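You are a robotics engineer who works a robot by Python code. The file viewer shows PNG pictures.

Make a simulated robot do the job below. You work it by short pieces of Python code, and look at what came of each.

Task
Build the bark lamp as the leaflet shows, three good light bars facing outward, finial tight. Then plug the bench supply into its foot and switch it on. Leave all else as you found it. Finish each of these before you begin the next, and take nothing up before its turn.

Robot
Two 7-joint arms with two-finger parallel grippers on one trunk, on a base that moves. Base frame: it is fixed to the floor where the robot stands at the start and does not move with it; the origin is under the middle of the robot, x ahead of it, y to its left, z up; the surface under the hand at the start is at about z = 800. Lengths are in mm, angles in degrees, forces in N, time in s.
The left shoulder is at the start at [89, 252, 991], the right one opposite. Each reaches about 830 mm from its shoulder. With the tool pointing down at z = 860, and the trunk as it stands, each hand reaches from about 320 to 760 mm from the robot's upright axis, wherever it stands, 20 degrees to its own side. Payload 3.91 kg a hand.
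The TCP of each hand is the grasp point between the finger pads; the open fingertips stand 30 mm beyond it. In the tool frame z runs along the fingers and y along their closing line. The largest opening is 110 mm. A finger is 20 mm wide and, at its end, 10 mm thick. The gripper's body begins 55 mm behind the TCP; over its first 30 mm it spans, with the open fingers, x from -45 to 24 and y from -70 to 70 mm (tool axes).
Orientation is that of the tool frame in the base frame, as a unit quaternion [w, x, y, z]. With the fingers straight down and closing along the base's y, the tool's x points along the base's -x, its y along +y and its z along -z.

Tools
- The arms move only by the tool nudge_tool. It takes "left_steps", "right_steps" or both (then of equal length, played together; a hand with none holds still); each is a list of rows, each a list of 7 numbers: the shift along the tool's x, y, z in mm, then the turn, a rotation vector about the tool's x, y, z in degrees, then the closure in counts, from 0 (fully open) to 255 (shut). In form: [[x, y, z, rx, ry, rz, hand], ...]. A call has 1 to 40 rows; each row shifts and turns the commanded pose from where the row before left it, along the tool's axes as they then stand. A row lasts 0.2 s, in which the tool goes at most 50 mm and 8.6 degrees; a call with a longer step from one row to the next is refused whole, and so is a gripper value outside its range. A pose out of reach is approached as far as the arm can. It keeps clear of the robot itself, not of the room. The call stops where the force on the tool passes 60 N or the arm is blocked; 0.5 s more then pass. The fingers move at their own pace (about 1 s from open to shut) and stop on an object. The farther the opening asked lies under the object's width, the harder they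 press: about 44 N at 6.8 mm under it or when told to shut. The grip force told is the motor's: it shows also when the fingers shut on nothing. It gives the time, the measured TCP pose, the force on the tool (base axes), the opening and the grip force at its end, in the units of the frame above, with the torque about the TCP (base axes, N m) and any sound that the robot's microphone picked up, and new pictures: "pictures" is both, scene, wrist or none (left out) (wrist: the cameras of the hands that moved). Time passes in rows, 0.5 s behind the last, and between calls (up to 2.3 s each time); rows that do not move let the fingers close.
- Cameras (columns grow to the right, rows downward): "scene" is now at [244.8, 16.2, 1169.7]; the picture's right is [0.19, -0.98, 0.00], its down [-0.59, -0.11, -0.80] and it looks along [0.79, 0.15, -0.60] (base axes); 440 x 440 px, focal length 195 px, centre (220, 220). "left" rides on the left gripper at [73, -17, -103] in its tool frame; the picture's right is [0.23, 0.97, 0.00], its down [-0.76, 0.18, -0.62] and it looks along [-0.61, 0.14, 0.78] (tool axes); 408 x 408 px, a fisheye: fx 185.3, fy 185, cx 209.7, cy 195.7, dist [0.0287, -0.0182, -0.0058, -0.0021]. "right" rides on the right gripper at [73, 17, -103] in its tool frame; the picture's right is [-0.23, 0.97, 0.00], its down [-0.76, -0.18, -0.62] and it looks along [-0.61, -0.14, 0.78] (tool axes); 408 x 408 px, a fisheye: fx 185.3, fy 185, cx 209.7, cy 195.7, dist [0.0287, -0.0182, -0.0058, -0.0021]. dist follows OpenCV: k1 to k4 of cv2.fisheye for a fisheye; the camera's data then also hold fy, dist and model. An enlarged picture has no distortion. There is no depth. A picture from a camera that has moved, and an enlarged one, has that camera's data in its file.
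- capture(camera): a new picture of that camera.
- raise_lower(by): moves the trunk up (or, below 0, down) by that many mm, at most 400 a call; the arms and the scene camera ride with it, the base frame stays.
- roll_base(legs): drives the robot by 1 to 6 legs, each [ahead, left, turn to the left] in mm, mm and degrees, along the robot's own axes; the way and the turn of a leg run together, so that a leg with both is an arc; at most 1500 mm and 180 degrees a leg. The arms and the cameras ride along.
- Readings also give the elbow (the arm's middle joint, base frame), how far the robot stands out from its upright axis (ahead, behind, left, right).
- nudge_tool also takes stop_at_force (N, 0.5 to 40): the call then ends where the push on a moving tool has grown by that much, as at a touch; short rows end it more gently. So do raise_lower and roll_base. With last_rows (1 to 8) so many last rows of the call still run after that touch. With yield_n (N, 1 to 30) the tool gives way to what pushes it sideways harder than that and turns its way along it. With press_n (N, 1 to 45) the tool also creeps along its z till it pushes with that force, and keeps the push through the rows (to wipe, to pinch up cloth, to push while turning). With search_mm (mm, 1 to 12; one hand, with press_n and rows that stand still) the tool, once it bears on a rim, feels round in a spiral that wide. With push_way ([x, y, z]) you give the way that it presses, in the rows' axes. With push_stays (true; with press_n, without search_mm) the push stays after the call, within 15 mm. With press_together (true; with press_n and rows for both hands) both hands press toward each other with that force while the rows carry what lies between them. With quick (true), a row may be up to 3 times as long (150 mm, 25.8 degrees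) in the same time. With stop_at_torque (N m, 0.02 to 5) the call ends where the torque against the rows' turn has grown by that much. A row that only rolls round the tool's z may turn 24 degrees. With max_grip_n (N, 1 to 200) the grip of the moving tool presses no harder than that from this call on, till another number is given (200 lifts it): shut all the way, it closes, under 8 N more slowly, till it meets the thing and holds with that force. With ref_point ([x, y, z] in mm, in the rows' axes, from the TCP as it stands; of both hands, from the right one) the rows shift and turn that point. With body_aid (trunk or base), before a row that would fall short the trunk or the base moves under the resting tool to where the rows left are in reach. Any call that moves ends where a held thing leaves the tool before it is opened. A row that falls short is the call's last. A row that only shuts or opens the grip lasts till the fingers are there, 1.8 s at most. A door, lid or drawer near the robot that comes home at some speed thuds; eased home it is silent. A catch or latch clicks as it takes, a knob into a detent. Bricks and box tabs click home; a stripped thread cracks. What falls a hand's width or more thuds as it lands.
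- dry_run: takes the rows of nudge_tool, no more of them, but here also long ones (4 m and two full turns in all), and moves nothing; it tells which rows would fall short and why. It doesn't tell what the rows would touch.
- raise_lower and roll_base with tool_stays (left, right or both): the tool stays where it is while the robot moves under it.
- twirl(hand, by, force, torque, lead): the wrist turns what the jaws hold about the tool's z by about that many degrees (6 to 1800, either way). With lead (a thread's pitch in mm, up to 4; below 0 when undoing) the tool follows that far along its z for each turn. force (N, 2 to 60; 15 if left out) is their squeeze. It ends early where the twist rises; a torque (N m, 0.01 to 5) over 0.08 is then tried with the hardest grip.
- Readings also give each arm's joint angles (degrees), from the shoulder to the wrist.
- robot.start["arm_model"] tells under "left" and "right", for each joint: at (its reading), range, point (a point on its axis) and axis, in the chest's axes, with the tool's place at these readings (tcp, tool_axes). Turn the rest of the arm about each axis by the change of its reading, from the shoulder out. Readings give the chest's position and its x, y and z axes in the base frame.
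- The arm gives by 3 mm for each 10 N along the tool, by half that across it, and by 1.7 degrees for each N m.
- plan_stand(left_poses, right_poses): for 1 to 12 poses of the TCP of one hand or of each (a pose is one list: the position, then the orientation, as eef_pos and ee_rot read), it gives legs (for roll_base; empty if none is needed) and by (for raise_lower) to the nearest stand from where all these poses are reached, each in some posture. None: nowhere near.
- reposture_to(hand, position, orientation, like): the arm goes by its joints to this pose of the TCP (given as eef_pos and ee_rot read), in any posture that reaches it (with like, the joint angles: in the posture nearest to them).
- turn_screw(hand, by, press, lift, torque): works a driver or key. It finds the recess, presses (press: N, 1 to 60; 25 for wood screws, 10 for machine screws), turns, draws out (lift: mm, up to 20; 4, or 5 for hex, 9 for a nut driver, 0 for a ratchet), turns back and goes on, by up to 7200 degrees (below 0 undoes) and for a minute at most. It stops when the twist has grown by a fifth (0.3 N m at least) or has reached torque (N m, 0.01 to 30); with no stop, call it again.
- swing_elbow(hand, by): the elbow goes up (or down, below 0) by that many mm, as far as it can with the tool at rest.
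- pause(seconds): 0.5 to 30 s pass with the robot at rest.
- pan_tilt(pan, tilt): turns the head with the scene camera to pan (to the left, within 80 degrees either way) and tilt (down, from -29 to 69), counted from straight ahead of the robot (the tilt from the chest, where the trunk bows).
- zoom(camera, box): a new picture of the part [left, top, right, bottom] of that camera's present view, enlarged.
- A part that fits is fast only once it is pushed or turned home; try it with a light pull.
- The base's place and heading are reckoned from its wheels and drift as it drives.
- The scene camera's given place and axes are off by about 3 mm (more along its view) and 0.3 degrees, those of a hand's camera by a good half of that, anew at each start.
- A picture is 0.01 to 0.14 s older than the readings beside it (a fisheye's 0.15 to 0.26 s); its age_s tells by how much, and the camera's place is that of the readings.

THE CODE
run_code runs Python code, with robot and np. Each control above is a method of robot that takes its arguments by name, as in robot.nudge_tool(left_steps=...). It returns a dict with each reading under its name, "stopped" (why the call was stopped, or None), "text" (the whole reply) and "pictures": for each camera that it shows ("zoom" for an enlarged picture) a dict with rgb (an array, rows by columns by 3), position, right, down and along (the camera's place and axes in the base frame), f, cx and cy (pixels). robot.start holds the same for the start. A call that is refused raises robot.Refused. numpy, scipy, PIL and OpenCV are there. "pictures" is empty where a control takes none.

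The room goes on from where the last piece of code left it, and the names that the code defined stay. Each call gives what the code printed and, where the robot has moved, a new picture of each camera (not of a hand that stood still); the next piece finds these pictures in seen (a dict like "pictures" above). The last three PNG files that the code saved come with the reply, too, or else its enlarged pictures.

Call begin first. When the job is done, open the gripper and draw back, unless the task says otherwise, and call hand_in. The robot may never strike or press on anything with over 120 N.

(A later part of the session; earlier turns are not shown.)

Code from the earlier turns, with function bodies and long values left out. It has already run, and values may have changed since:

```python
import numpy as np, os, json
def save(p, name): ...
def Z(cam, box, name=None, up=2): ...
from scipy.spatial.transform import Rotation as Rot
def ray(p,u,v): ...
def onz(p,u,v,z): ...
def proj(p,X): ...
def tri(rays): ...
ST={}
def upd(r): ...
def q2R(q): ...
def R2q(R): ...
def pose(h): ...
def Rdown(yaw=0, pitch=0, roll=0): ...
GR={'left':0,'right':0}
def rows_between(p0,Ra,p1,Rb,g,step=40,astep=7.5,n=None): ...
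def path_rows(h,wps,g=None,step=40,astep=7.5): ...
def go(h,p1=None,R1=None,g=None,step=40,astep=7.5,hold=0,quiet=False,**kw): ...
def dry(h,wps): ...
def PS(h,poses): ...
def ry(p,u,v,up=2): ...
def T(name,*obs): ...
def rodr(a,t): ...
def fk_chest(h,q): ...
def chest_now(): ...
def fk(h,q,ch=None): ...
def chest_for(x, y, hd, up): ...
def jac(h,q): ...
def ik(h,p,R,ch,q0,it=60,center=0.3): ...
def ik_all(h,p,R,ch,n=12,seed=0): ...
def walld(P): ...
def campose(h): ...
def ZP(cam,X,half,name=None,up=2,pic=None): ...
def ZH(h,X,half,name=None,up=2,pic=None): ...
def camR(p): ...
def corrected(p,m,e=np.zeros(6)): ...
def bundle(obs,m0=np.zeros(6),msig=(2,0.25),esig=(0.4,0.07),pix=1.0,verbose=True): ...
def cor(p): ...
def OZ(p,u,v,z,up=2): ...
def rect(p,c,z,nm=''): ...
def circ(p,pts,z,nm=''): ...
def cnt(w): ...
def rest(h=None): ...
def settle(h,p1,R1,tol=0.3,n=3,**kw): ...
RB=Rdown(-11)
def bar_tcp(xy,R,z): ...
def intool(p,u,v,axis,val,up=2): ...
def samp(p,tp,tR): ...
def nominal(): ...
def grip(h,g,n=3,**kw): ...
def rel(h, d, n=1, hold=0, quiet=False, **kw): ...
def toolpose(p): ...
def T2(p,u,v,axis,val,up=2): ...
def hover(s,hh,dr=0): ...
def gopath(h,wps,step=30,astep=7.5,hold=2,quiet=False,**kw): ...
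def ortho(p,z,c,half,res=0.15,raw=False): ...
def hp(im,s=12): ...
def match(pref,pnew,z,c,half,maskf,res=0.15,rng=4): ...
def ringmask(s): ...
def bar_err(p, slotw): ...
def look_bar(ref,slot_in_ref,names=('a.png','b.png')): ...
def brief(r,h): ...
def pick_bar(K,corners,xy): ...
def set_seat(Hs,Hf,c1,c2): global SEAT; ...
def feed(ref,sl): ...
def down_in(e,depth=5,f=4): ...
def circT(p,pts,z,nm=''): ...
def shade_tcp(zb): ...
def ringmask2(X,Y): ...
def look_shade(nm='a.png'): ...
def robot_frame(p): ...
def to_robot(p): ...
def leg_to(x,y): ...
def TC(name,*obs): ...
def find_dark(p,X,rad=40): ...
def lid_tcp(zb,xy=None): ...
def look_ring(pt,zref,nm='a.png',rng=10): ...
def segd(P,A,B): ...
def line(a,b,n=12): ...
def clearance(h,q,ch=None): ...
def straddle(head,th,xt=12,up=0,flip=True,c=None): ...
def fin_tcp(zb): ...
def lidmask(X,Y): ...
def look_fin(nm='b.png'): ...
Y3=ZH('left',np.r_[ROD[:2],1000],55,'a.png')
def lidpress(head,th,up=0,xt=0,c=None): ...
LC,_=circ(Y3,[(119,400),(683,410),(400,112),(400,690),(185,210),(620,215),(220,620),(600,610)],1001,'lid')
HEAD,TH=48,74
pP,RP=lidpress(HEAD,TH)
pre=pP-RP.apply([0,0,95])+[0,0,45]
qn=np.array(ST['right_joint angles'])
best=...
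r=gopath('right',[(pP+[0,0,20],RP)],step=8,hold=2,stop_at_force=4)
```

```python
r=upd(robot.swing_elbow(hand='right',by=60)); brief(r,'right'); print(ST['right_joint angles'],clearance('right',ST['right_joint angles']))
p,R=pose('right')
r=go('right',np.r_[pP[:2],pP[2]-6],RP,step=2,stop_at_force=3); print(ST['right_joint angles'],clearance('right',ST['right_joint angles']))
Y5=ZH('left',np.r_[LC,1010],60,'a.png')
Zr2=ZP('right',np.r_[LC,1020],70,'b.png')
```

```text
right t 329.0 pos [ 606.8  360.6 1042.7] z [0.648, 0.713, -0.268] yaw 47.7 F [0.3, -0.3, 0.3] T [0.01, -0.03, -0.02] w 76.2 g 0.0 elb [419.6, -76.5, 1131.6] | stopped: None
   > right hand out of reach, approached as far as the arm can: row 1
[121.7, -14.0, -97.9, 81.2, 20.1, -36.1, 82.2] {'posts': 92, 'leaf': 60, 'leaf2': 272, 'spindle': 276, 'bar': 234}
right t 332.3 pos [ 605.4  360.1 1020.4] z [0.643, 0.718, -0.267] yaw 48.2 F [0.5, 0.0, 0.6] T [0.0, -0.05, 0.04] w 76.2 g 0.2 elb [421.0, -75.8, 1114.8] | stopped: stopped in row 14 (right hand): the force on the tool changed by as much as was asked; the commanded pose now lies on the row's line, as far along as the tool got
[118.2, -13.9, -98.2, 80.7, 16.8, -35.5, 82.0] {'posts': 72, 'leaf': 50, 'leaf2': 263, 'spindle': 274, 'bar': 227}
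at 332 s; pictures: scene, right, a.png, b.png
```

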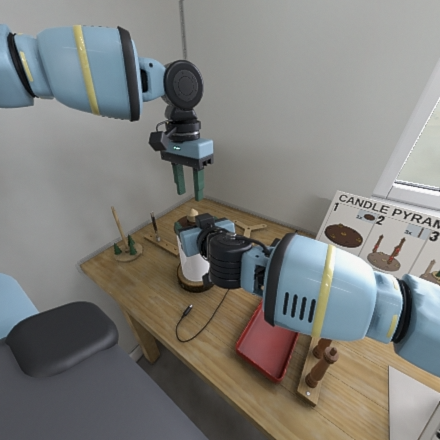

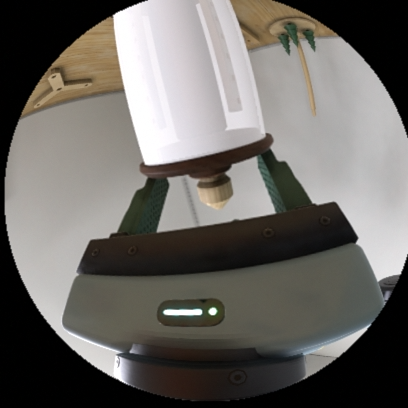

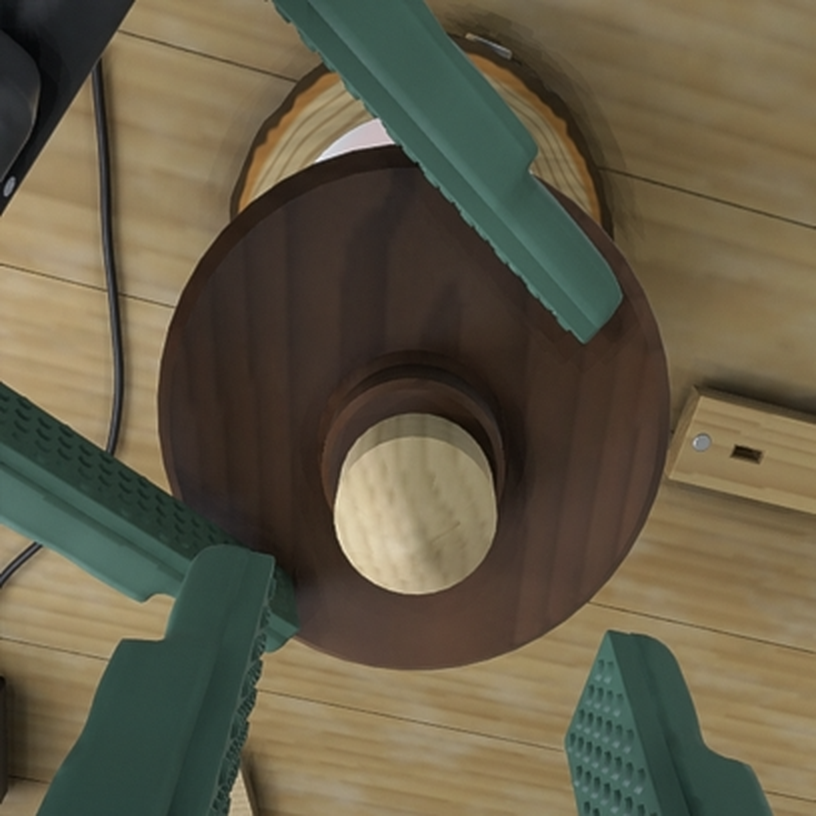

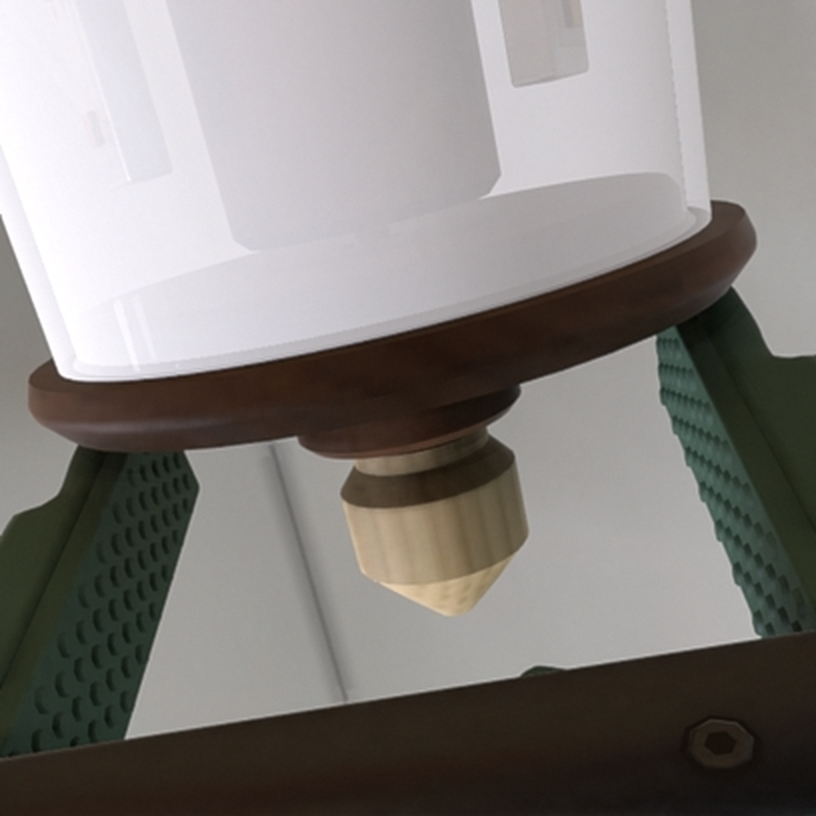

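```python
def press_down(h,n,rows=10):
    p,R=pose(h); w=R.inv().apply([0,0,-1.0])
    r=upd(robot.nudge_tool(**{h+'_steps':[[0,0,0,0,0,0,int(GR[h])]]*rows},press_n=n,push_way=[float(x) for x in w],push_stays=True)); brief(r,h); return r
r=press_down('right',20)
Y6=ZH('left',np.r_[LC,1030],30,'a.png')
```

```text
right t 334.5 pos [ 604.8  360.1 1018.6] z [0.643, 0.724, -0.249] yaw 48.4 F [-0.6, -1.3, 19.4] T [0.41, -0.35, -0.01] w 76.2 g 0.0 elb [420.9, -75.3, 1107.3] | stopped: None
   > left_mean force: [0.22, 0.0, 0.06]
   > right_mean force: [-0.21, -0.08, 17.16]
   > right_still pressing with: 20
at 335 s; pictures: scene, a.png
```

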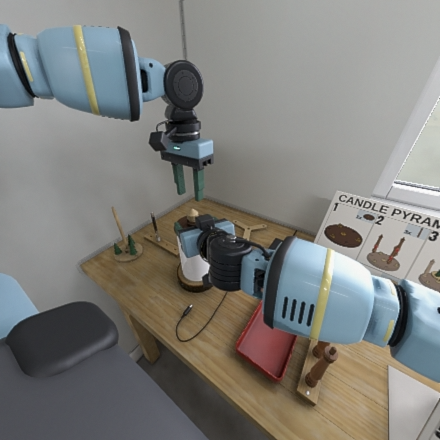

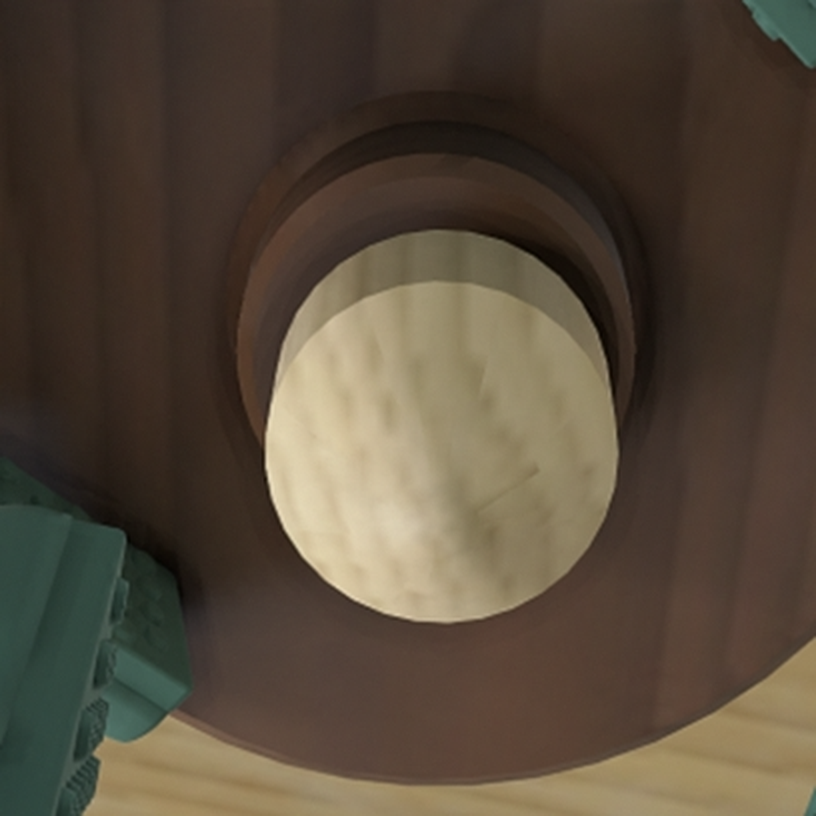

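```python
c,_=circ(Y6,[(265,455),(619,455),(443,281),(443,622),(317,332),(567,330),(317,574),(567,574)],1041.2,'fin')
tp,_=toolpose(Y6); p,R=pose('left'); GR['left']=cnt(42)
tgt=np.r_[c,1056.5]+(p-tp)*0.5; print(tgt)
dry('left',[(tgt,RB),(tgt,Rdown(-80)),(tgt,Rdown(-160))])
r=go('left',tgt+[0,0,30],RB,step=10,hold=0,quiet=True)
r=go('left',tgt,RB,step=4,hold=2,stop_at_force=4); print(ST['right_wrist_force'])
Y7=ZH('left',np.r_[c,1040],35,'a.png')
Zr3=ZP('right',np.r_[LC,1030],50,'b.png')
```

```text
fin [622.02 381.25] r 14.22 res [ 0.  -0.  -0.  -0.1 -0.1  0.1  0.1  0. ]
[ 622.21  380.98 1055.92]
every row is in reach
left t 338.4 pos [ 621.1  380.9 1056.9] z [0.004, 0.004, -1.0] yaw -11.1 F [-0.3, 0.5, -0.4] T [-0.03, -0.01, -0.01] w 41.6 g 0.0 elb [384.5, 566.4, 1300.3] | stopped: None
   > left_mean force: [0.09, 0.25, -0.03]
   > right_mean force: [-0.13, 0.04, 19.9]
   > right_still pressing with: 20
[0.4, 1.1, 19.2]
at 338 s; pictures: scene, left, a.png, b.png
```

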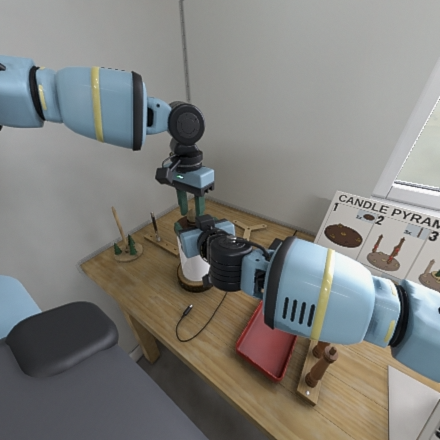

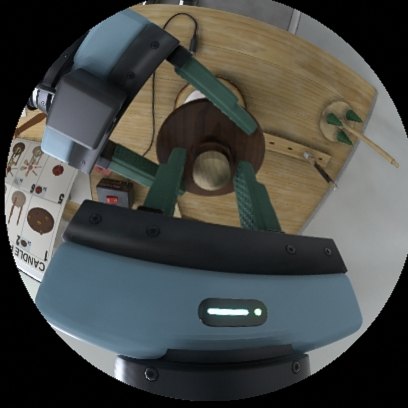

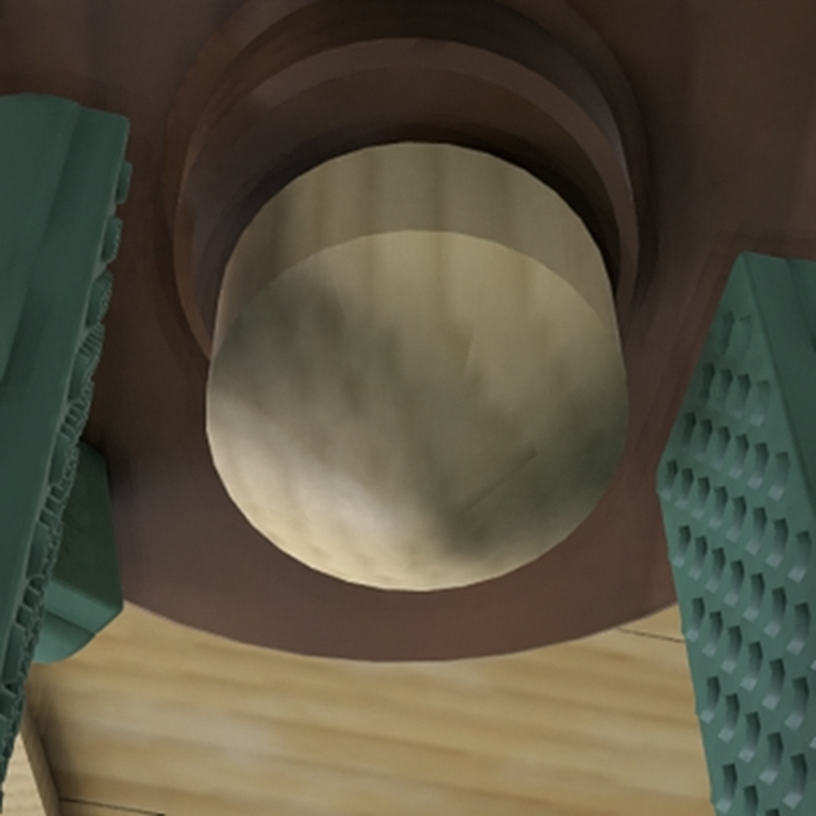

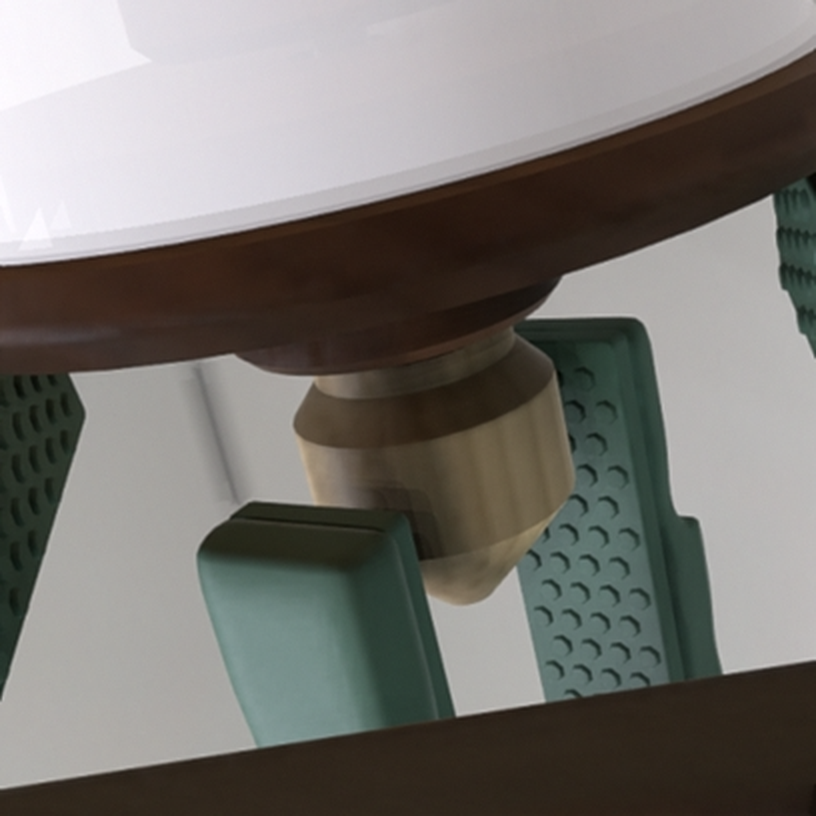

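```python
cc,_=circT(Y7,[(207,415),(628,410),(418,230),(418,590),(270,283),(565,283),(270,538),(565,538)],15.3,'fin')
AX=pose('left')[0].copy()
def stroke(by=150,step=7.5,tq=0.1,grip_n=25,back=True,fix=(0,0)):
    if np.hypot(*fix)>0.5:
        upd(robot.nudge_tool(left_steps=[[float(fix[0]),float(fix[1]),0,0,0,0,GR['left']],[0,0,0,0,0,0,GR['left']]]))
    GR['left']=255
    r=upd(robot.nudge_tool(left_steps=[[0,0,0,0,0,0,255]]*4,max_grip_n=grip_n)); print('gripped',r['left_width'],r['left_gripper_force'],r.get('left_mean force'),r['left_torque'])
    n=int(round(by/step))
    r=upd(robot.nudge_tool(left_steps=[[0,0,step/360,0,0,step,255]]*n+[[0,0,0,0,0,0,255]],stop_at_torque=tq)); brief(r,'left'); print('   right',r['right_wrist_force'],r['right_torque'])
    return r
def unstroke(yaw=-11,z=None):
    GR['left']=cnt(40)
    upd(robot.nudge_tool(left_steps=[[0,0,0,0,0,0,GR['left']]]*3))
    p,R=pose('left'); r=go('left',np.r_[AXY,p[2] if z is None else z],Rdown(yaw),astep=8.4,hold=2,quiet=True); print('back',pose('left')[0],r['stopped'])
AXY=np.array([622.2,381.1])
r=stroke(fix=cc)
Zr4=ZP('right',np.r_[LC,1030],50,'a.png')
```

```text
fin [-0.4  0.3] r 13.74 res [ 0.   0.   0.   0.  -0.  -0.1 -0.1  0. ]
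gripped 27.7 26.1 [-0.09, 1.91, 0.72] [-0.04, 0.05, -0.03]
left t 345.4 pos [ 622.9  381.2 1057.7] z [0.018, 0.003, -1.0] yaw -161.1 F [9.9, 1.0, 2.9] T [-0.06, -0.27, 0.05] w 27.7 g 25.9 elb [391.9, 593.3, 1254.5] | stopped: None
   > right_still pressing with: 20
   right [-1.2, -0.3, 20.7] [0.3, -0.48, 0.03]
at 345 s; pictures: scene, left, a.png
```

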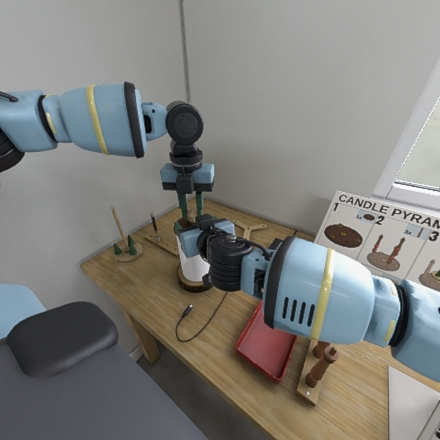

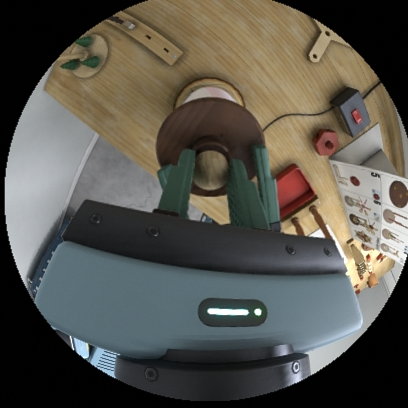

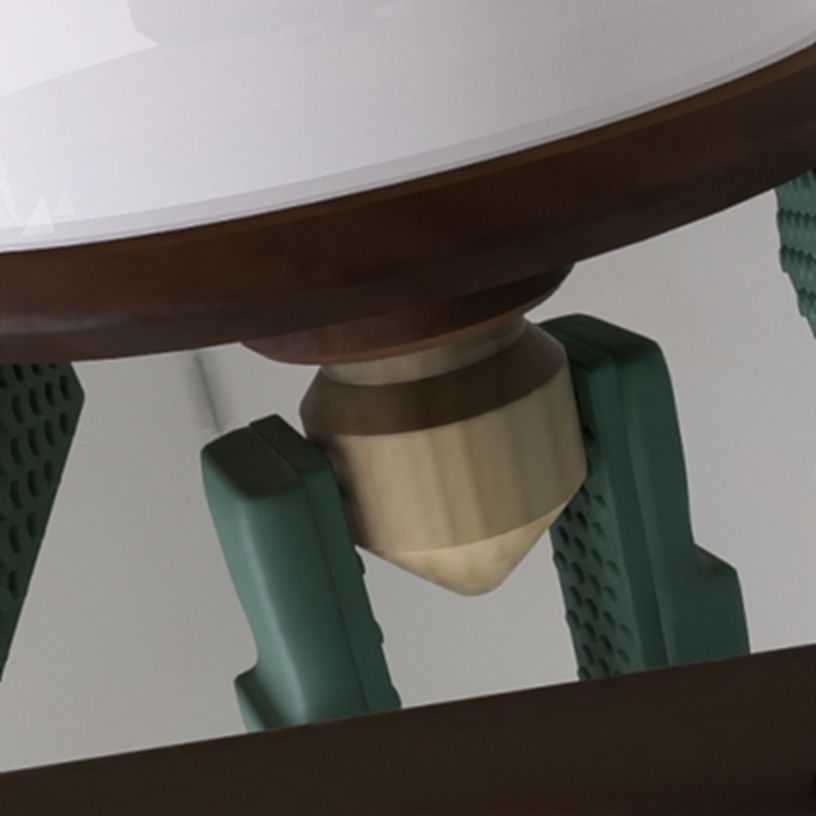

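```python
AXY=np.array([622.8,381.2])
GR['left']=cnt(40)
r=grip('left',cnt(40),n=3)
r=go('left',np.r_[AXY,1055.5],Rdown(-161),hold=2)
Y8=ZH('left',np.r_[AXY,1040],35,'a.png'); print(toolpose(Y8)[0],toolpose(Y7)[0])
```

```text
left t 347.6 pos [ 626.   382.4 1058.6] z [0.024, 0.002, -1.0] yaw -161.1 F [-0.1, -1.0, 0.0] T [0.02, -0.02, 0.01] w 40.5 g 0.1 elb [396.7, 590.5, 1255.4] | stopped: None
   > left_mean force: [0.24, 0.12, -0.38]
   > right_mean force: [0.24, -0.04, 19.21]
   > right_still pressing with: 20
left t 348.3 pos [ 617.   379.7 1055.2] z [-0.014, 0.002, -1.0] yaw -161.1 F [0.2, -0.1, -0.5] T [-0.02, 0.03, 0.0] w 40.5 g 0.0 elb [395.6, 592.4, 1255.0] | stopped: None
   > left_mean force: [-0.04, -0.34, -0.31]
   > right_mean force: [0.36, -0.35, 19.78]
   > right_still pressing with: 20
[ 617.22  377.85 1054.45] [ 621.02  380.13 1057.32]
at 348 s; pictures: scene, left, a.png
```

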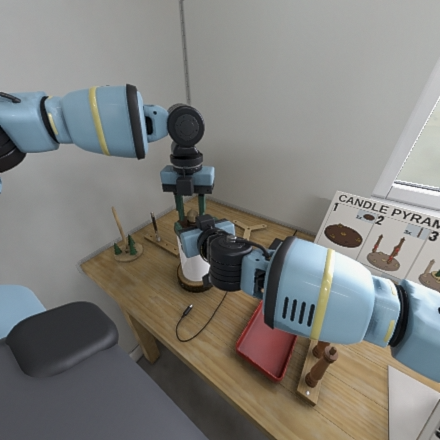

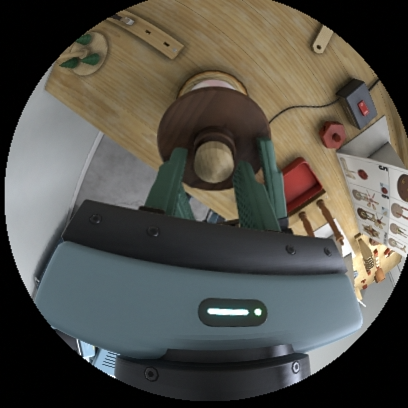

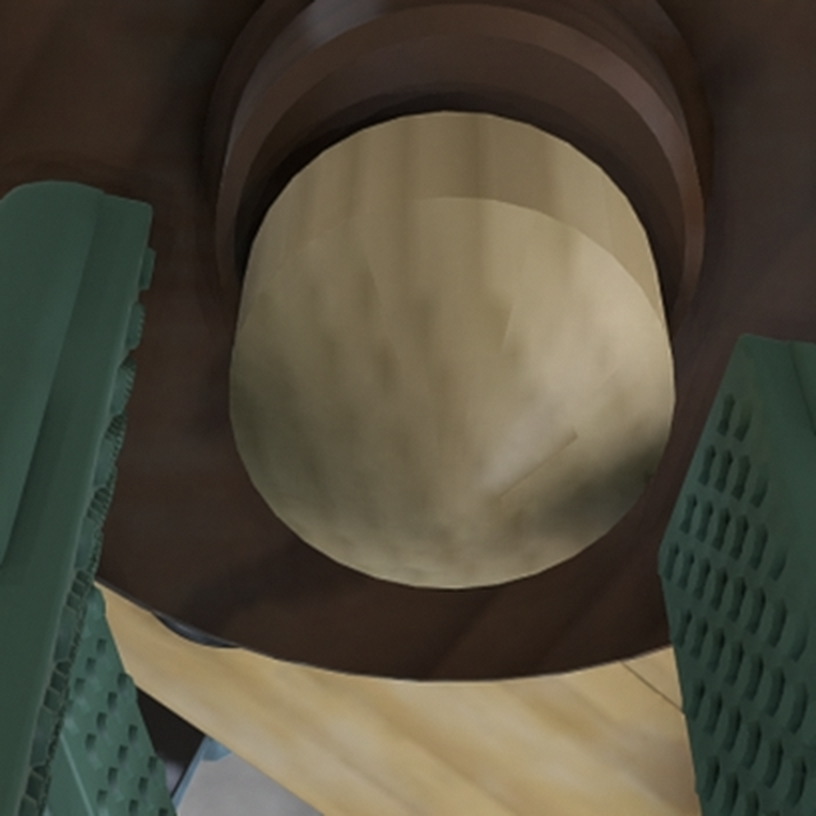

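```python
def creep(h,p1,R1,gain=0.6,n=4,tol=0.8,atol=0.35):
    for i in range(n):
        p,R=pose(h); dp=np.array(p1)-p; rv=(R.inv()*R1).as_rotvec()
        if np.linalg.norm(dp)<tol and np.degrees(np.linalg.norm(rv))<atol: break
        go(h,p+gain*dp,R*Rot.from_rotvec(gain*rv),hold=2,quiet=True)
    p,R=pose(h); print('creep',i,p-p1,np.degrees((R1.inv()*R).as_rotvec()))
for z in (13,14,15,16): circT(Y8,[(230,390),(675,390),(452,197),(452,588),(295,252),(610,252),(295,528),(610,528)],z,'fin')
creep('left',np.r_[AXY,1055.5],Rdown(-161))
Y9=ZH('left',np.r_[AXY,1040],35,'a.png'); print(toolpose(Y9)[0])
```

```text
fin [ 8.47 -0.34] r 13.83 res [ 0.1  0.  -0.1  0.1  0.1 -0.  -0.2  0. ]
fin [ 7.92 -0.19] r 13.95 res [ 0.1  0.  -0.1  0.1  0.1 -0.  -0.2  0. ]
fin [ 7.38 -0.05] r 14.07 res [ 0.1  0.  -0.1  0.1  0.1 -0.  -0.2  0. ]
fin [6.84 0.1 ] r 14.20 res [ 0.1  0.  -0.1  0.1  0.1 -0.  -0.2  0. ]
creep 3 [-0.5  0.6 -1. ] [-0.21 -0.15  0.11]
[ 622.65  381.57 1053.88]
at 351 s; pictures: scene, left, a.png
```

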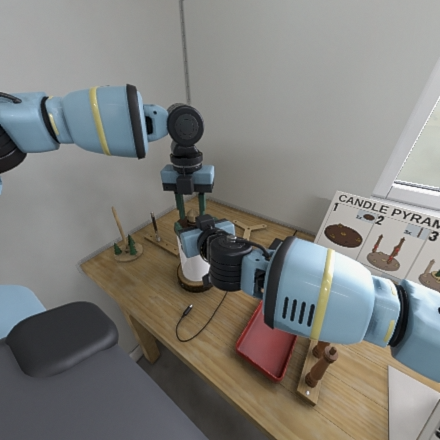

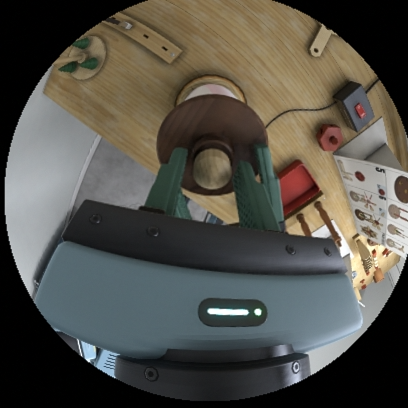

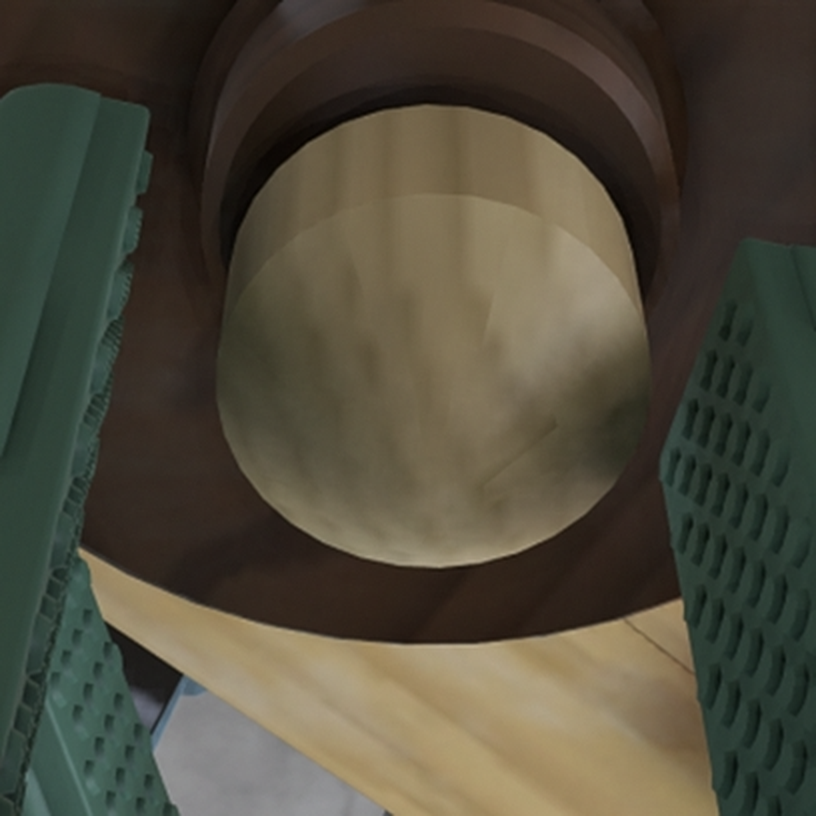

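```python
for z in (14,15,16): cc,_=circT(Y9,[(216,382),(651,382),(433,193),(433,567),(280,247),(587,247),(280,513),(587,513)],z,'fin')
r=upd(robot.twirl(hand='left',by=810,force=18,torque=0.07,lead=1.0)); brief(r,'left'); print(ST['left_joint angles'],r['right_wrist_force'])
Zr5=ZP('right',np.r_[LC,1030],50,'a.png')
ZH('left',np.r_[AXY+[30,10],900],70,'b.png');
```

```text
fin [1.76 0.1 ] r 13.98 res [-0.  -0.  -0.  -0.   0.1 -0.  -0.   0.1]
fin [1.16 0.25] r 14.10 res [-0.  -0.  -0.  -0.   0.1 -0.  -0.   0.1]
fin [0.56 0.41] r 14.23 res [-0.  -0.  -0.  -0.   0.1 -0.  -0.   0.1]
left t 395.9 pos [ 623.5  380.7 1052.3] z [0.014, 0.014, -1.0] yaw -140.6 F [0.1, 0.1, 0.2] T [-0.02, 0.01, -0.02] w 42.6 g 0.1 elb [393.9, 581.2, 1274.6] | stopped: the twist at the wrist rose to the torque asked for
   > left_mean force: [-0.09, 0.24, 0.03]
   > right_mean force: [0.09, 0.27, 19.16]
   > right_still pressing with: 20
   > fingers rolled: 531.0
   > strokes: 5
   > stopped: the twist at the wrist rose to the torque asked for
[-13.3, 128.8, 44.8, 100.6, 116.1, -81.8, -93.9] [0.0, -0.2, 19.4]
at 396 s; pictures: scene, left, a.png, b.png
```

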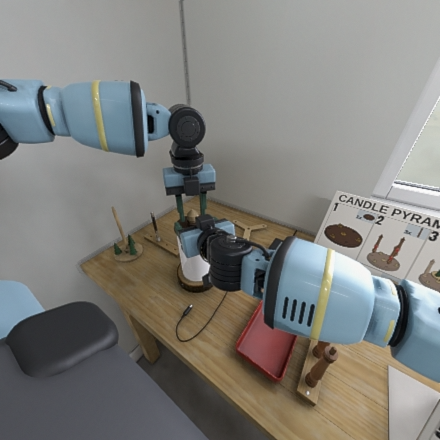

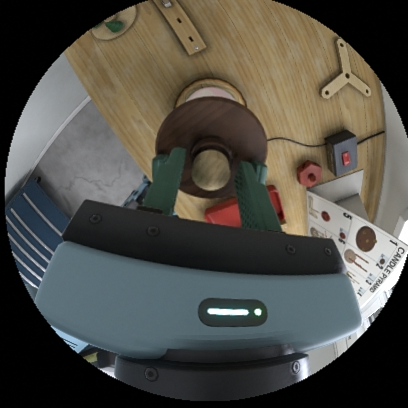

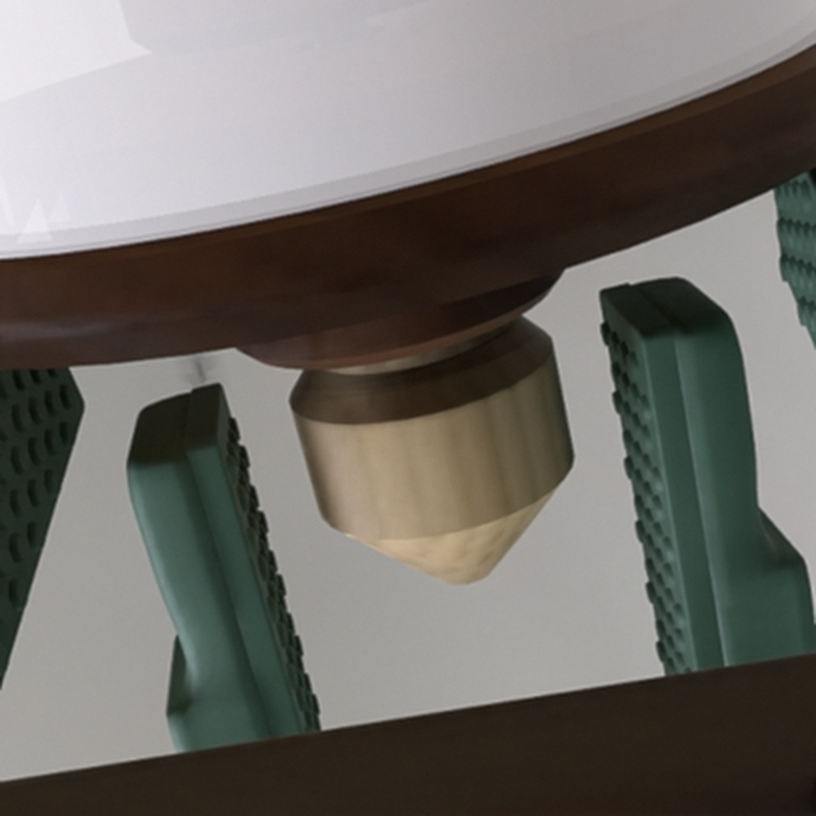

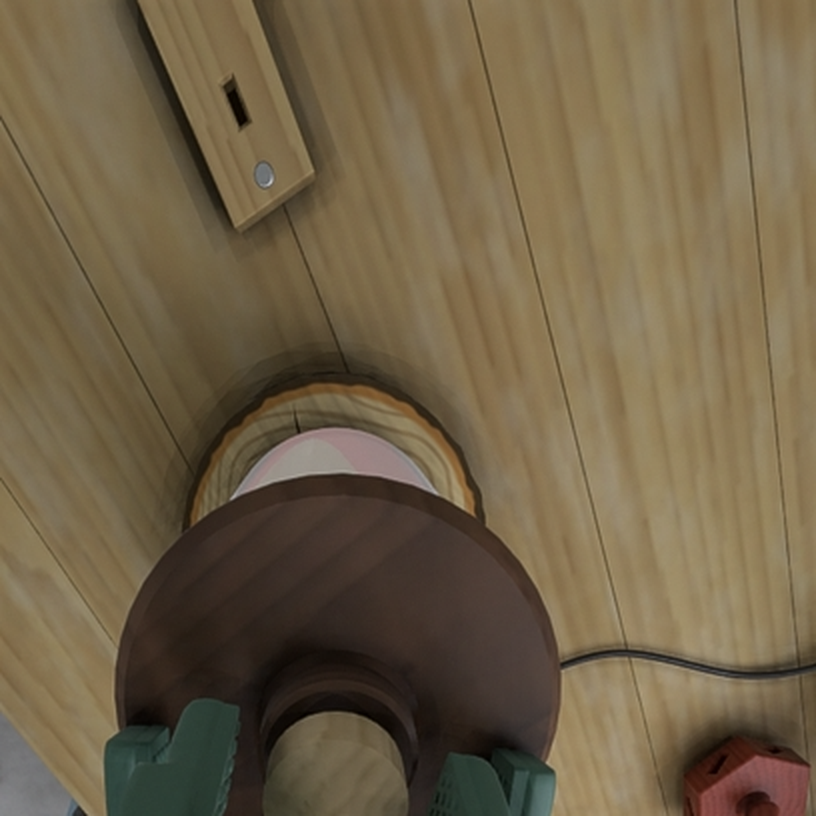

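```python
AXY=np.array([623.2,381.0]); GR['left']=cnt(42)
r=go('left',np.r_[AXY,1054],Rdown(-60),hold=2,quiet=True)
creep('left',np.r_[AXY,1054],Rdown(-60))
r=upd(robot.nudge_tool(left_steps=[[0,0,0,0,0,0,255]]*5,max_grip_n=200)); GR['left']=255; brief(r,'left')
T0=ZH('left',np.r_[AXY,1030],45,'a.png')
def tq(n=3):
    a=[]
    for i in range(n): r=upd(robot.pause(seconds=0.5)); a.append(r['left_torque']+r['right_torque']+r['left_wrist_force'])
    return np.mean(a,0)
def yaw_of(h):
    R=pose(h)[1]; y=R.apply([0,1,0]); return np.degrees(np.arctan2(-y[0],y[1]))
base=tq(); print(yaw_of('left'),base)
for i in range(8):
    r=upd(robot.nudge_tool(left_steps=[[0,0,0,0,0,2,255]]*2))
    t=tq(2); print('%.1f'%yaw_of('left'),t,r.get('heard'),r['stopped'])
    if t[2]>0.2: break
T1=ZH('left',np.r_[AXY,1030],45,'b.png')
```

```text
creep 3 [-1.1  1.2 -0.8] [ 0.08 -0.31 -0.1 ]
left t 403.1 pos [ 622.6  382.3 1053.1] z [0.001, 0.002, -1.0] yaw -60.0 F [-1.1, 2.6, 0.7] T [0.07, 0.0, 0.01] w 28.1 g 43.9 elb [383.0, 567.9, 1304.2] | stopped: None
   > left_mean force: [-0.5, 1.68, 0.43]
   > right_mean force: [0.22, -0.29, 19.25]
   > right_still pressing with: 20
-60.001505184191295 [ 0.07 -0.02  0.02  0.4  -0.34 -0.01 -0.57  2.3   0.23]
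-63.9 [-0.01  0.05  0.07  0.39 -0.33 -0.01  1.6   1.35  0.8 ] None None
-67.8 [-0.01  0.08  0.06  0.38 -0.34 -0.01  1.65  0.6   1.25] None None
-71.9 [-0.01  0.03  0.07  0.38 -0.36 -0.03  0.65  3.6   1.35] None None
-75.9 [ 0.01 -0.01  0.04  0.43 -0.34 -0.03 -2.05  2.15  0.6 ] None None
-80.0 [-0.01  0.06  0.08  0.4  -0.35  0.    1.45  0.55  2.4 ] None None
-84.0 [-0.01  0.04  0.07  0.36 -0.35 -0.02  1.65  0.35  0.  ] None None
-87.9 [-0.01  0.07  0.09  0.37 -0.33  0.04  1.2   0.75  2.8 ] None None
-91.9 [-0.01  0.06  0.12  0.4  -0.36  0.01  2.2   0.9   2.6 ] None None
at 418 s; pictures: scene, left, a.png, b.png
```

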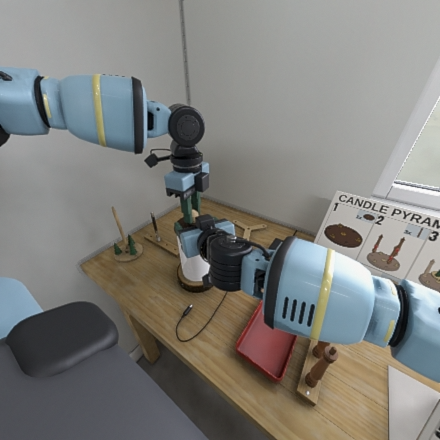

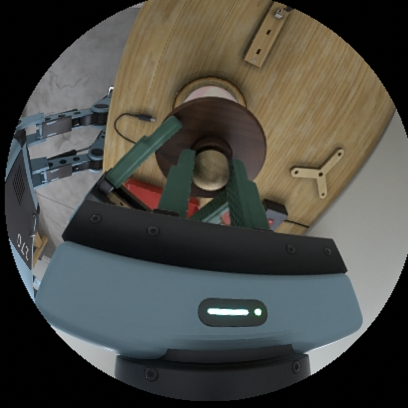

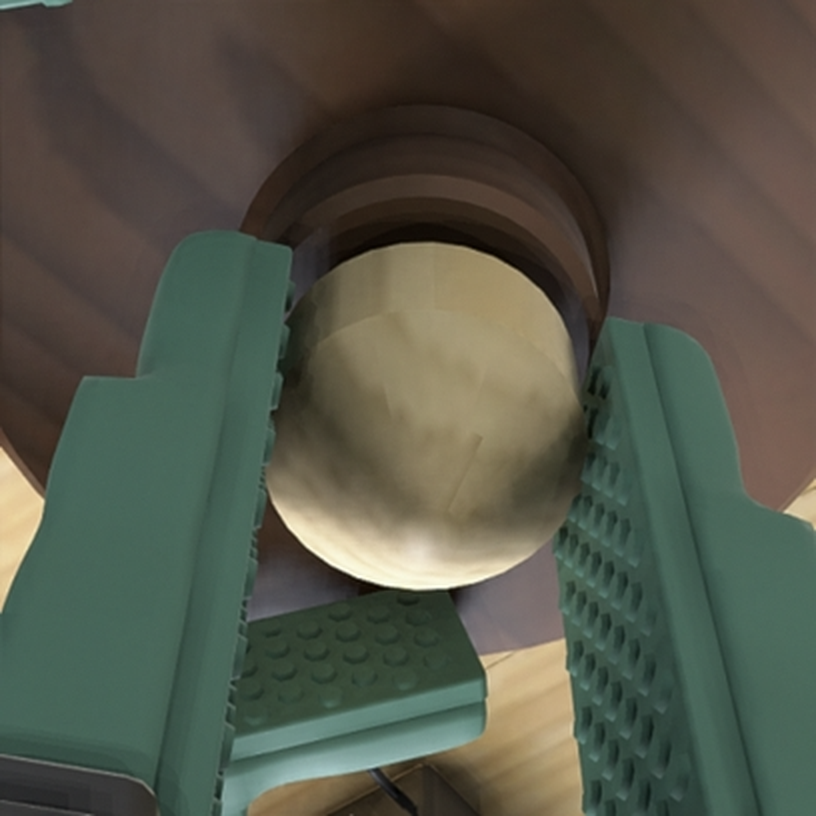

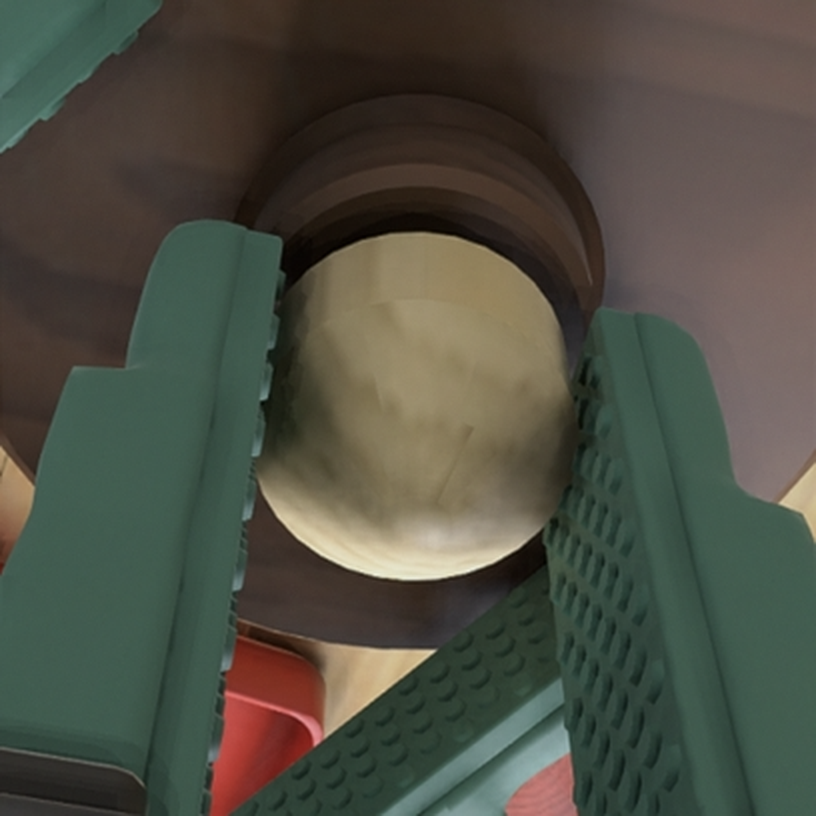

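```python
Fa=ZP('scene',np.r_[AXY,820],25,'a.png')
for i in range(12):
    r=upd(robot.nudge_tool(left_steps=[[0,0,0,0,0,2,255]]*2))
    t=tq(3); print('%.1f'%yaw_of('left'),t,r.get('heard'),r['stopped'])
    if t[2]>0.25: break
T2_=ZH('left',np.r_[AXY,1030],45,'b.png')
Fb=ZP('scene',np.r_[AXY,820],25,'c.png')
```

```text
-95.8 [ 0.01  0.05  0.09  0.38 -0.33  0.02  2.43  1.    2.53] None None
-99.8 [-0.02  0.05  0.1   0.38 -0.32 -0.01  0.    2.7   2.97] None None
-104.0 [-0.    0.07  0.12  0.38 -0.34  0.    2.03  0.13  3.17] None None
-107.8 [-0.01  0.09  0.11  0.39 -0.34 -0.    2.07  0.63  3.3 ] None None
-112.2 [ 0.02  0.08  0.12  0.39 -0.32  0.02  3.83  1.7   1.93] None None
-115.8 [ 0.06  0.05  0.13  0.39 -0.34 -0.01  3.97  1.77  2.87] None None
-120.2 [ 0.02  0.01  0.11  0.38 -0.35 -0.01  3.9   0.67  0.67] None None
-124.1 [ 0.02 -0.16  0.11  0.39 -0.33  0.01  0.4   0.6   0.13] None None
-127.9 [ 0.05 -0.1   0.12  0.4  -0.35  0.01  2.73  1.4   3.13] None None
-131.8 [ 0.02 -0.09  0.14  0.4  -0.35  0.    2.9   1.3   3.37] None None
-136.0 [ 0.05  0.04  0.15  0.37 -0.34 -0.02  4.07  1.2   1.27] None None
-139.9 [ 0.1  -0.    0.16  0.38 -0.36  0.    3.5   2.07  2.37] None None
at 443 s; pictures: scene, left, a.png, b.png, c.png
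```

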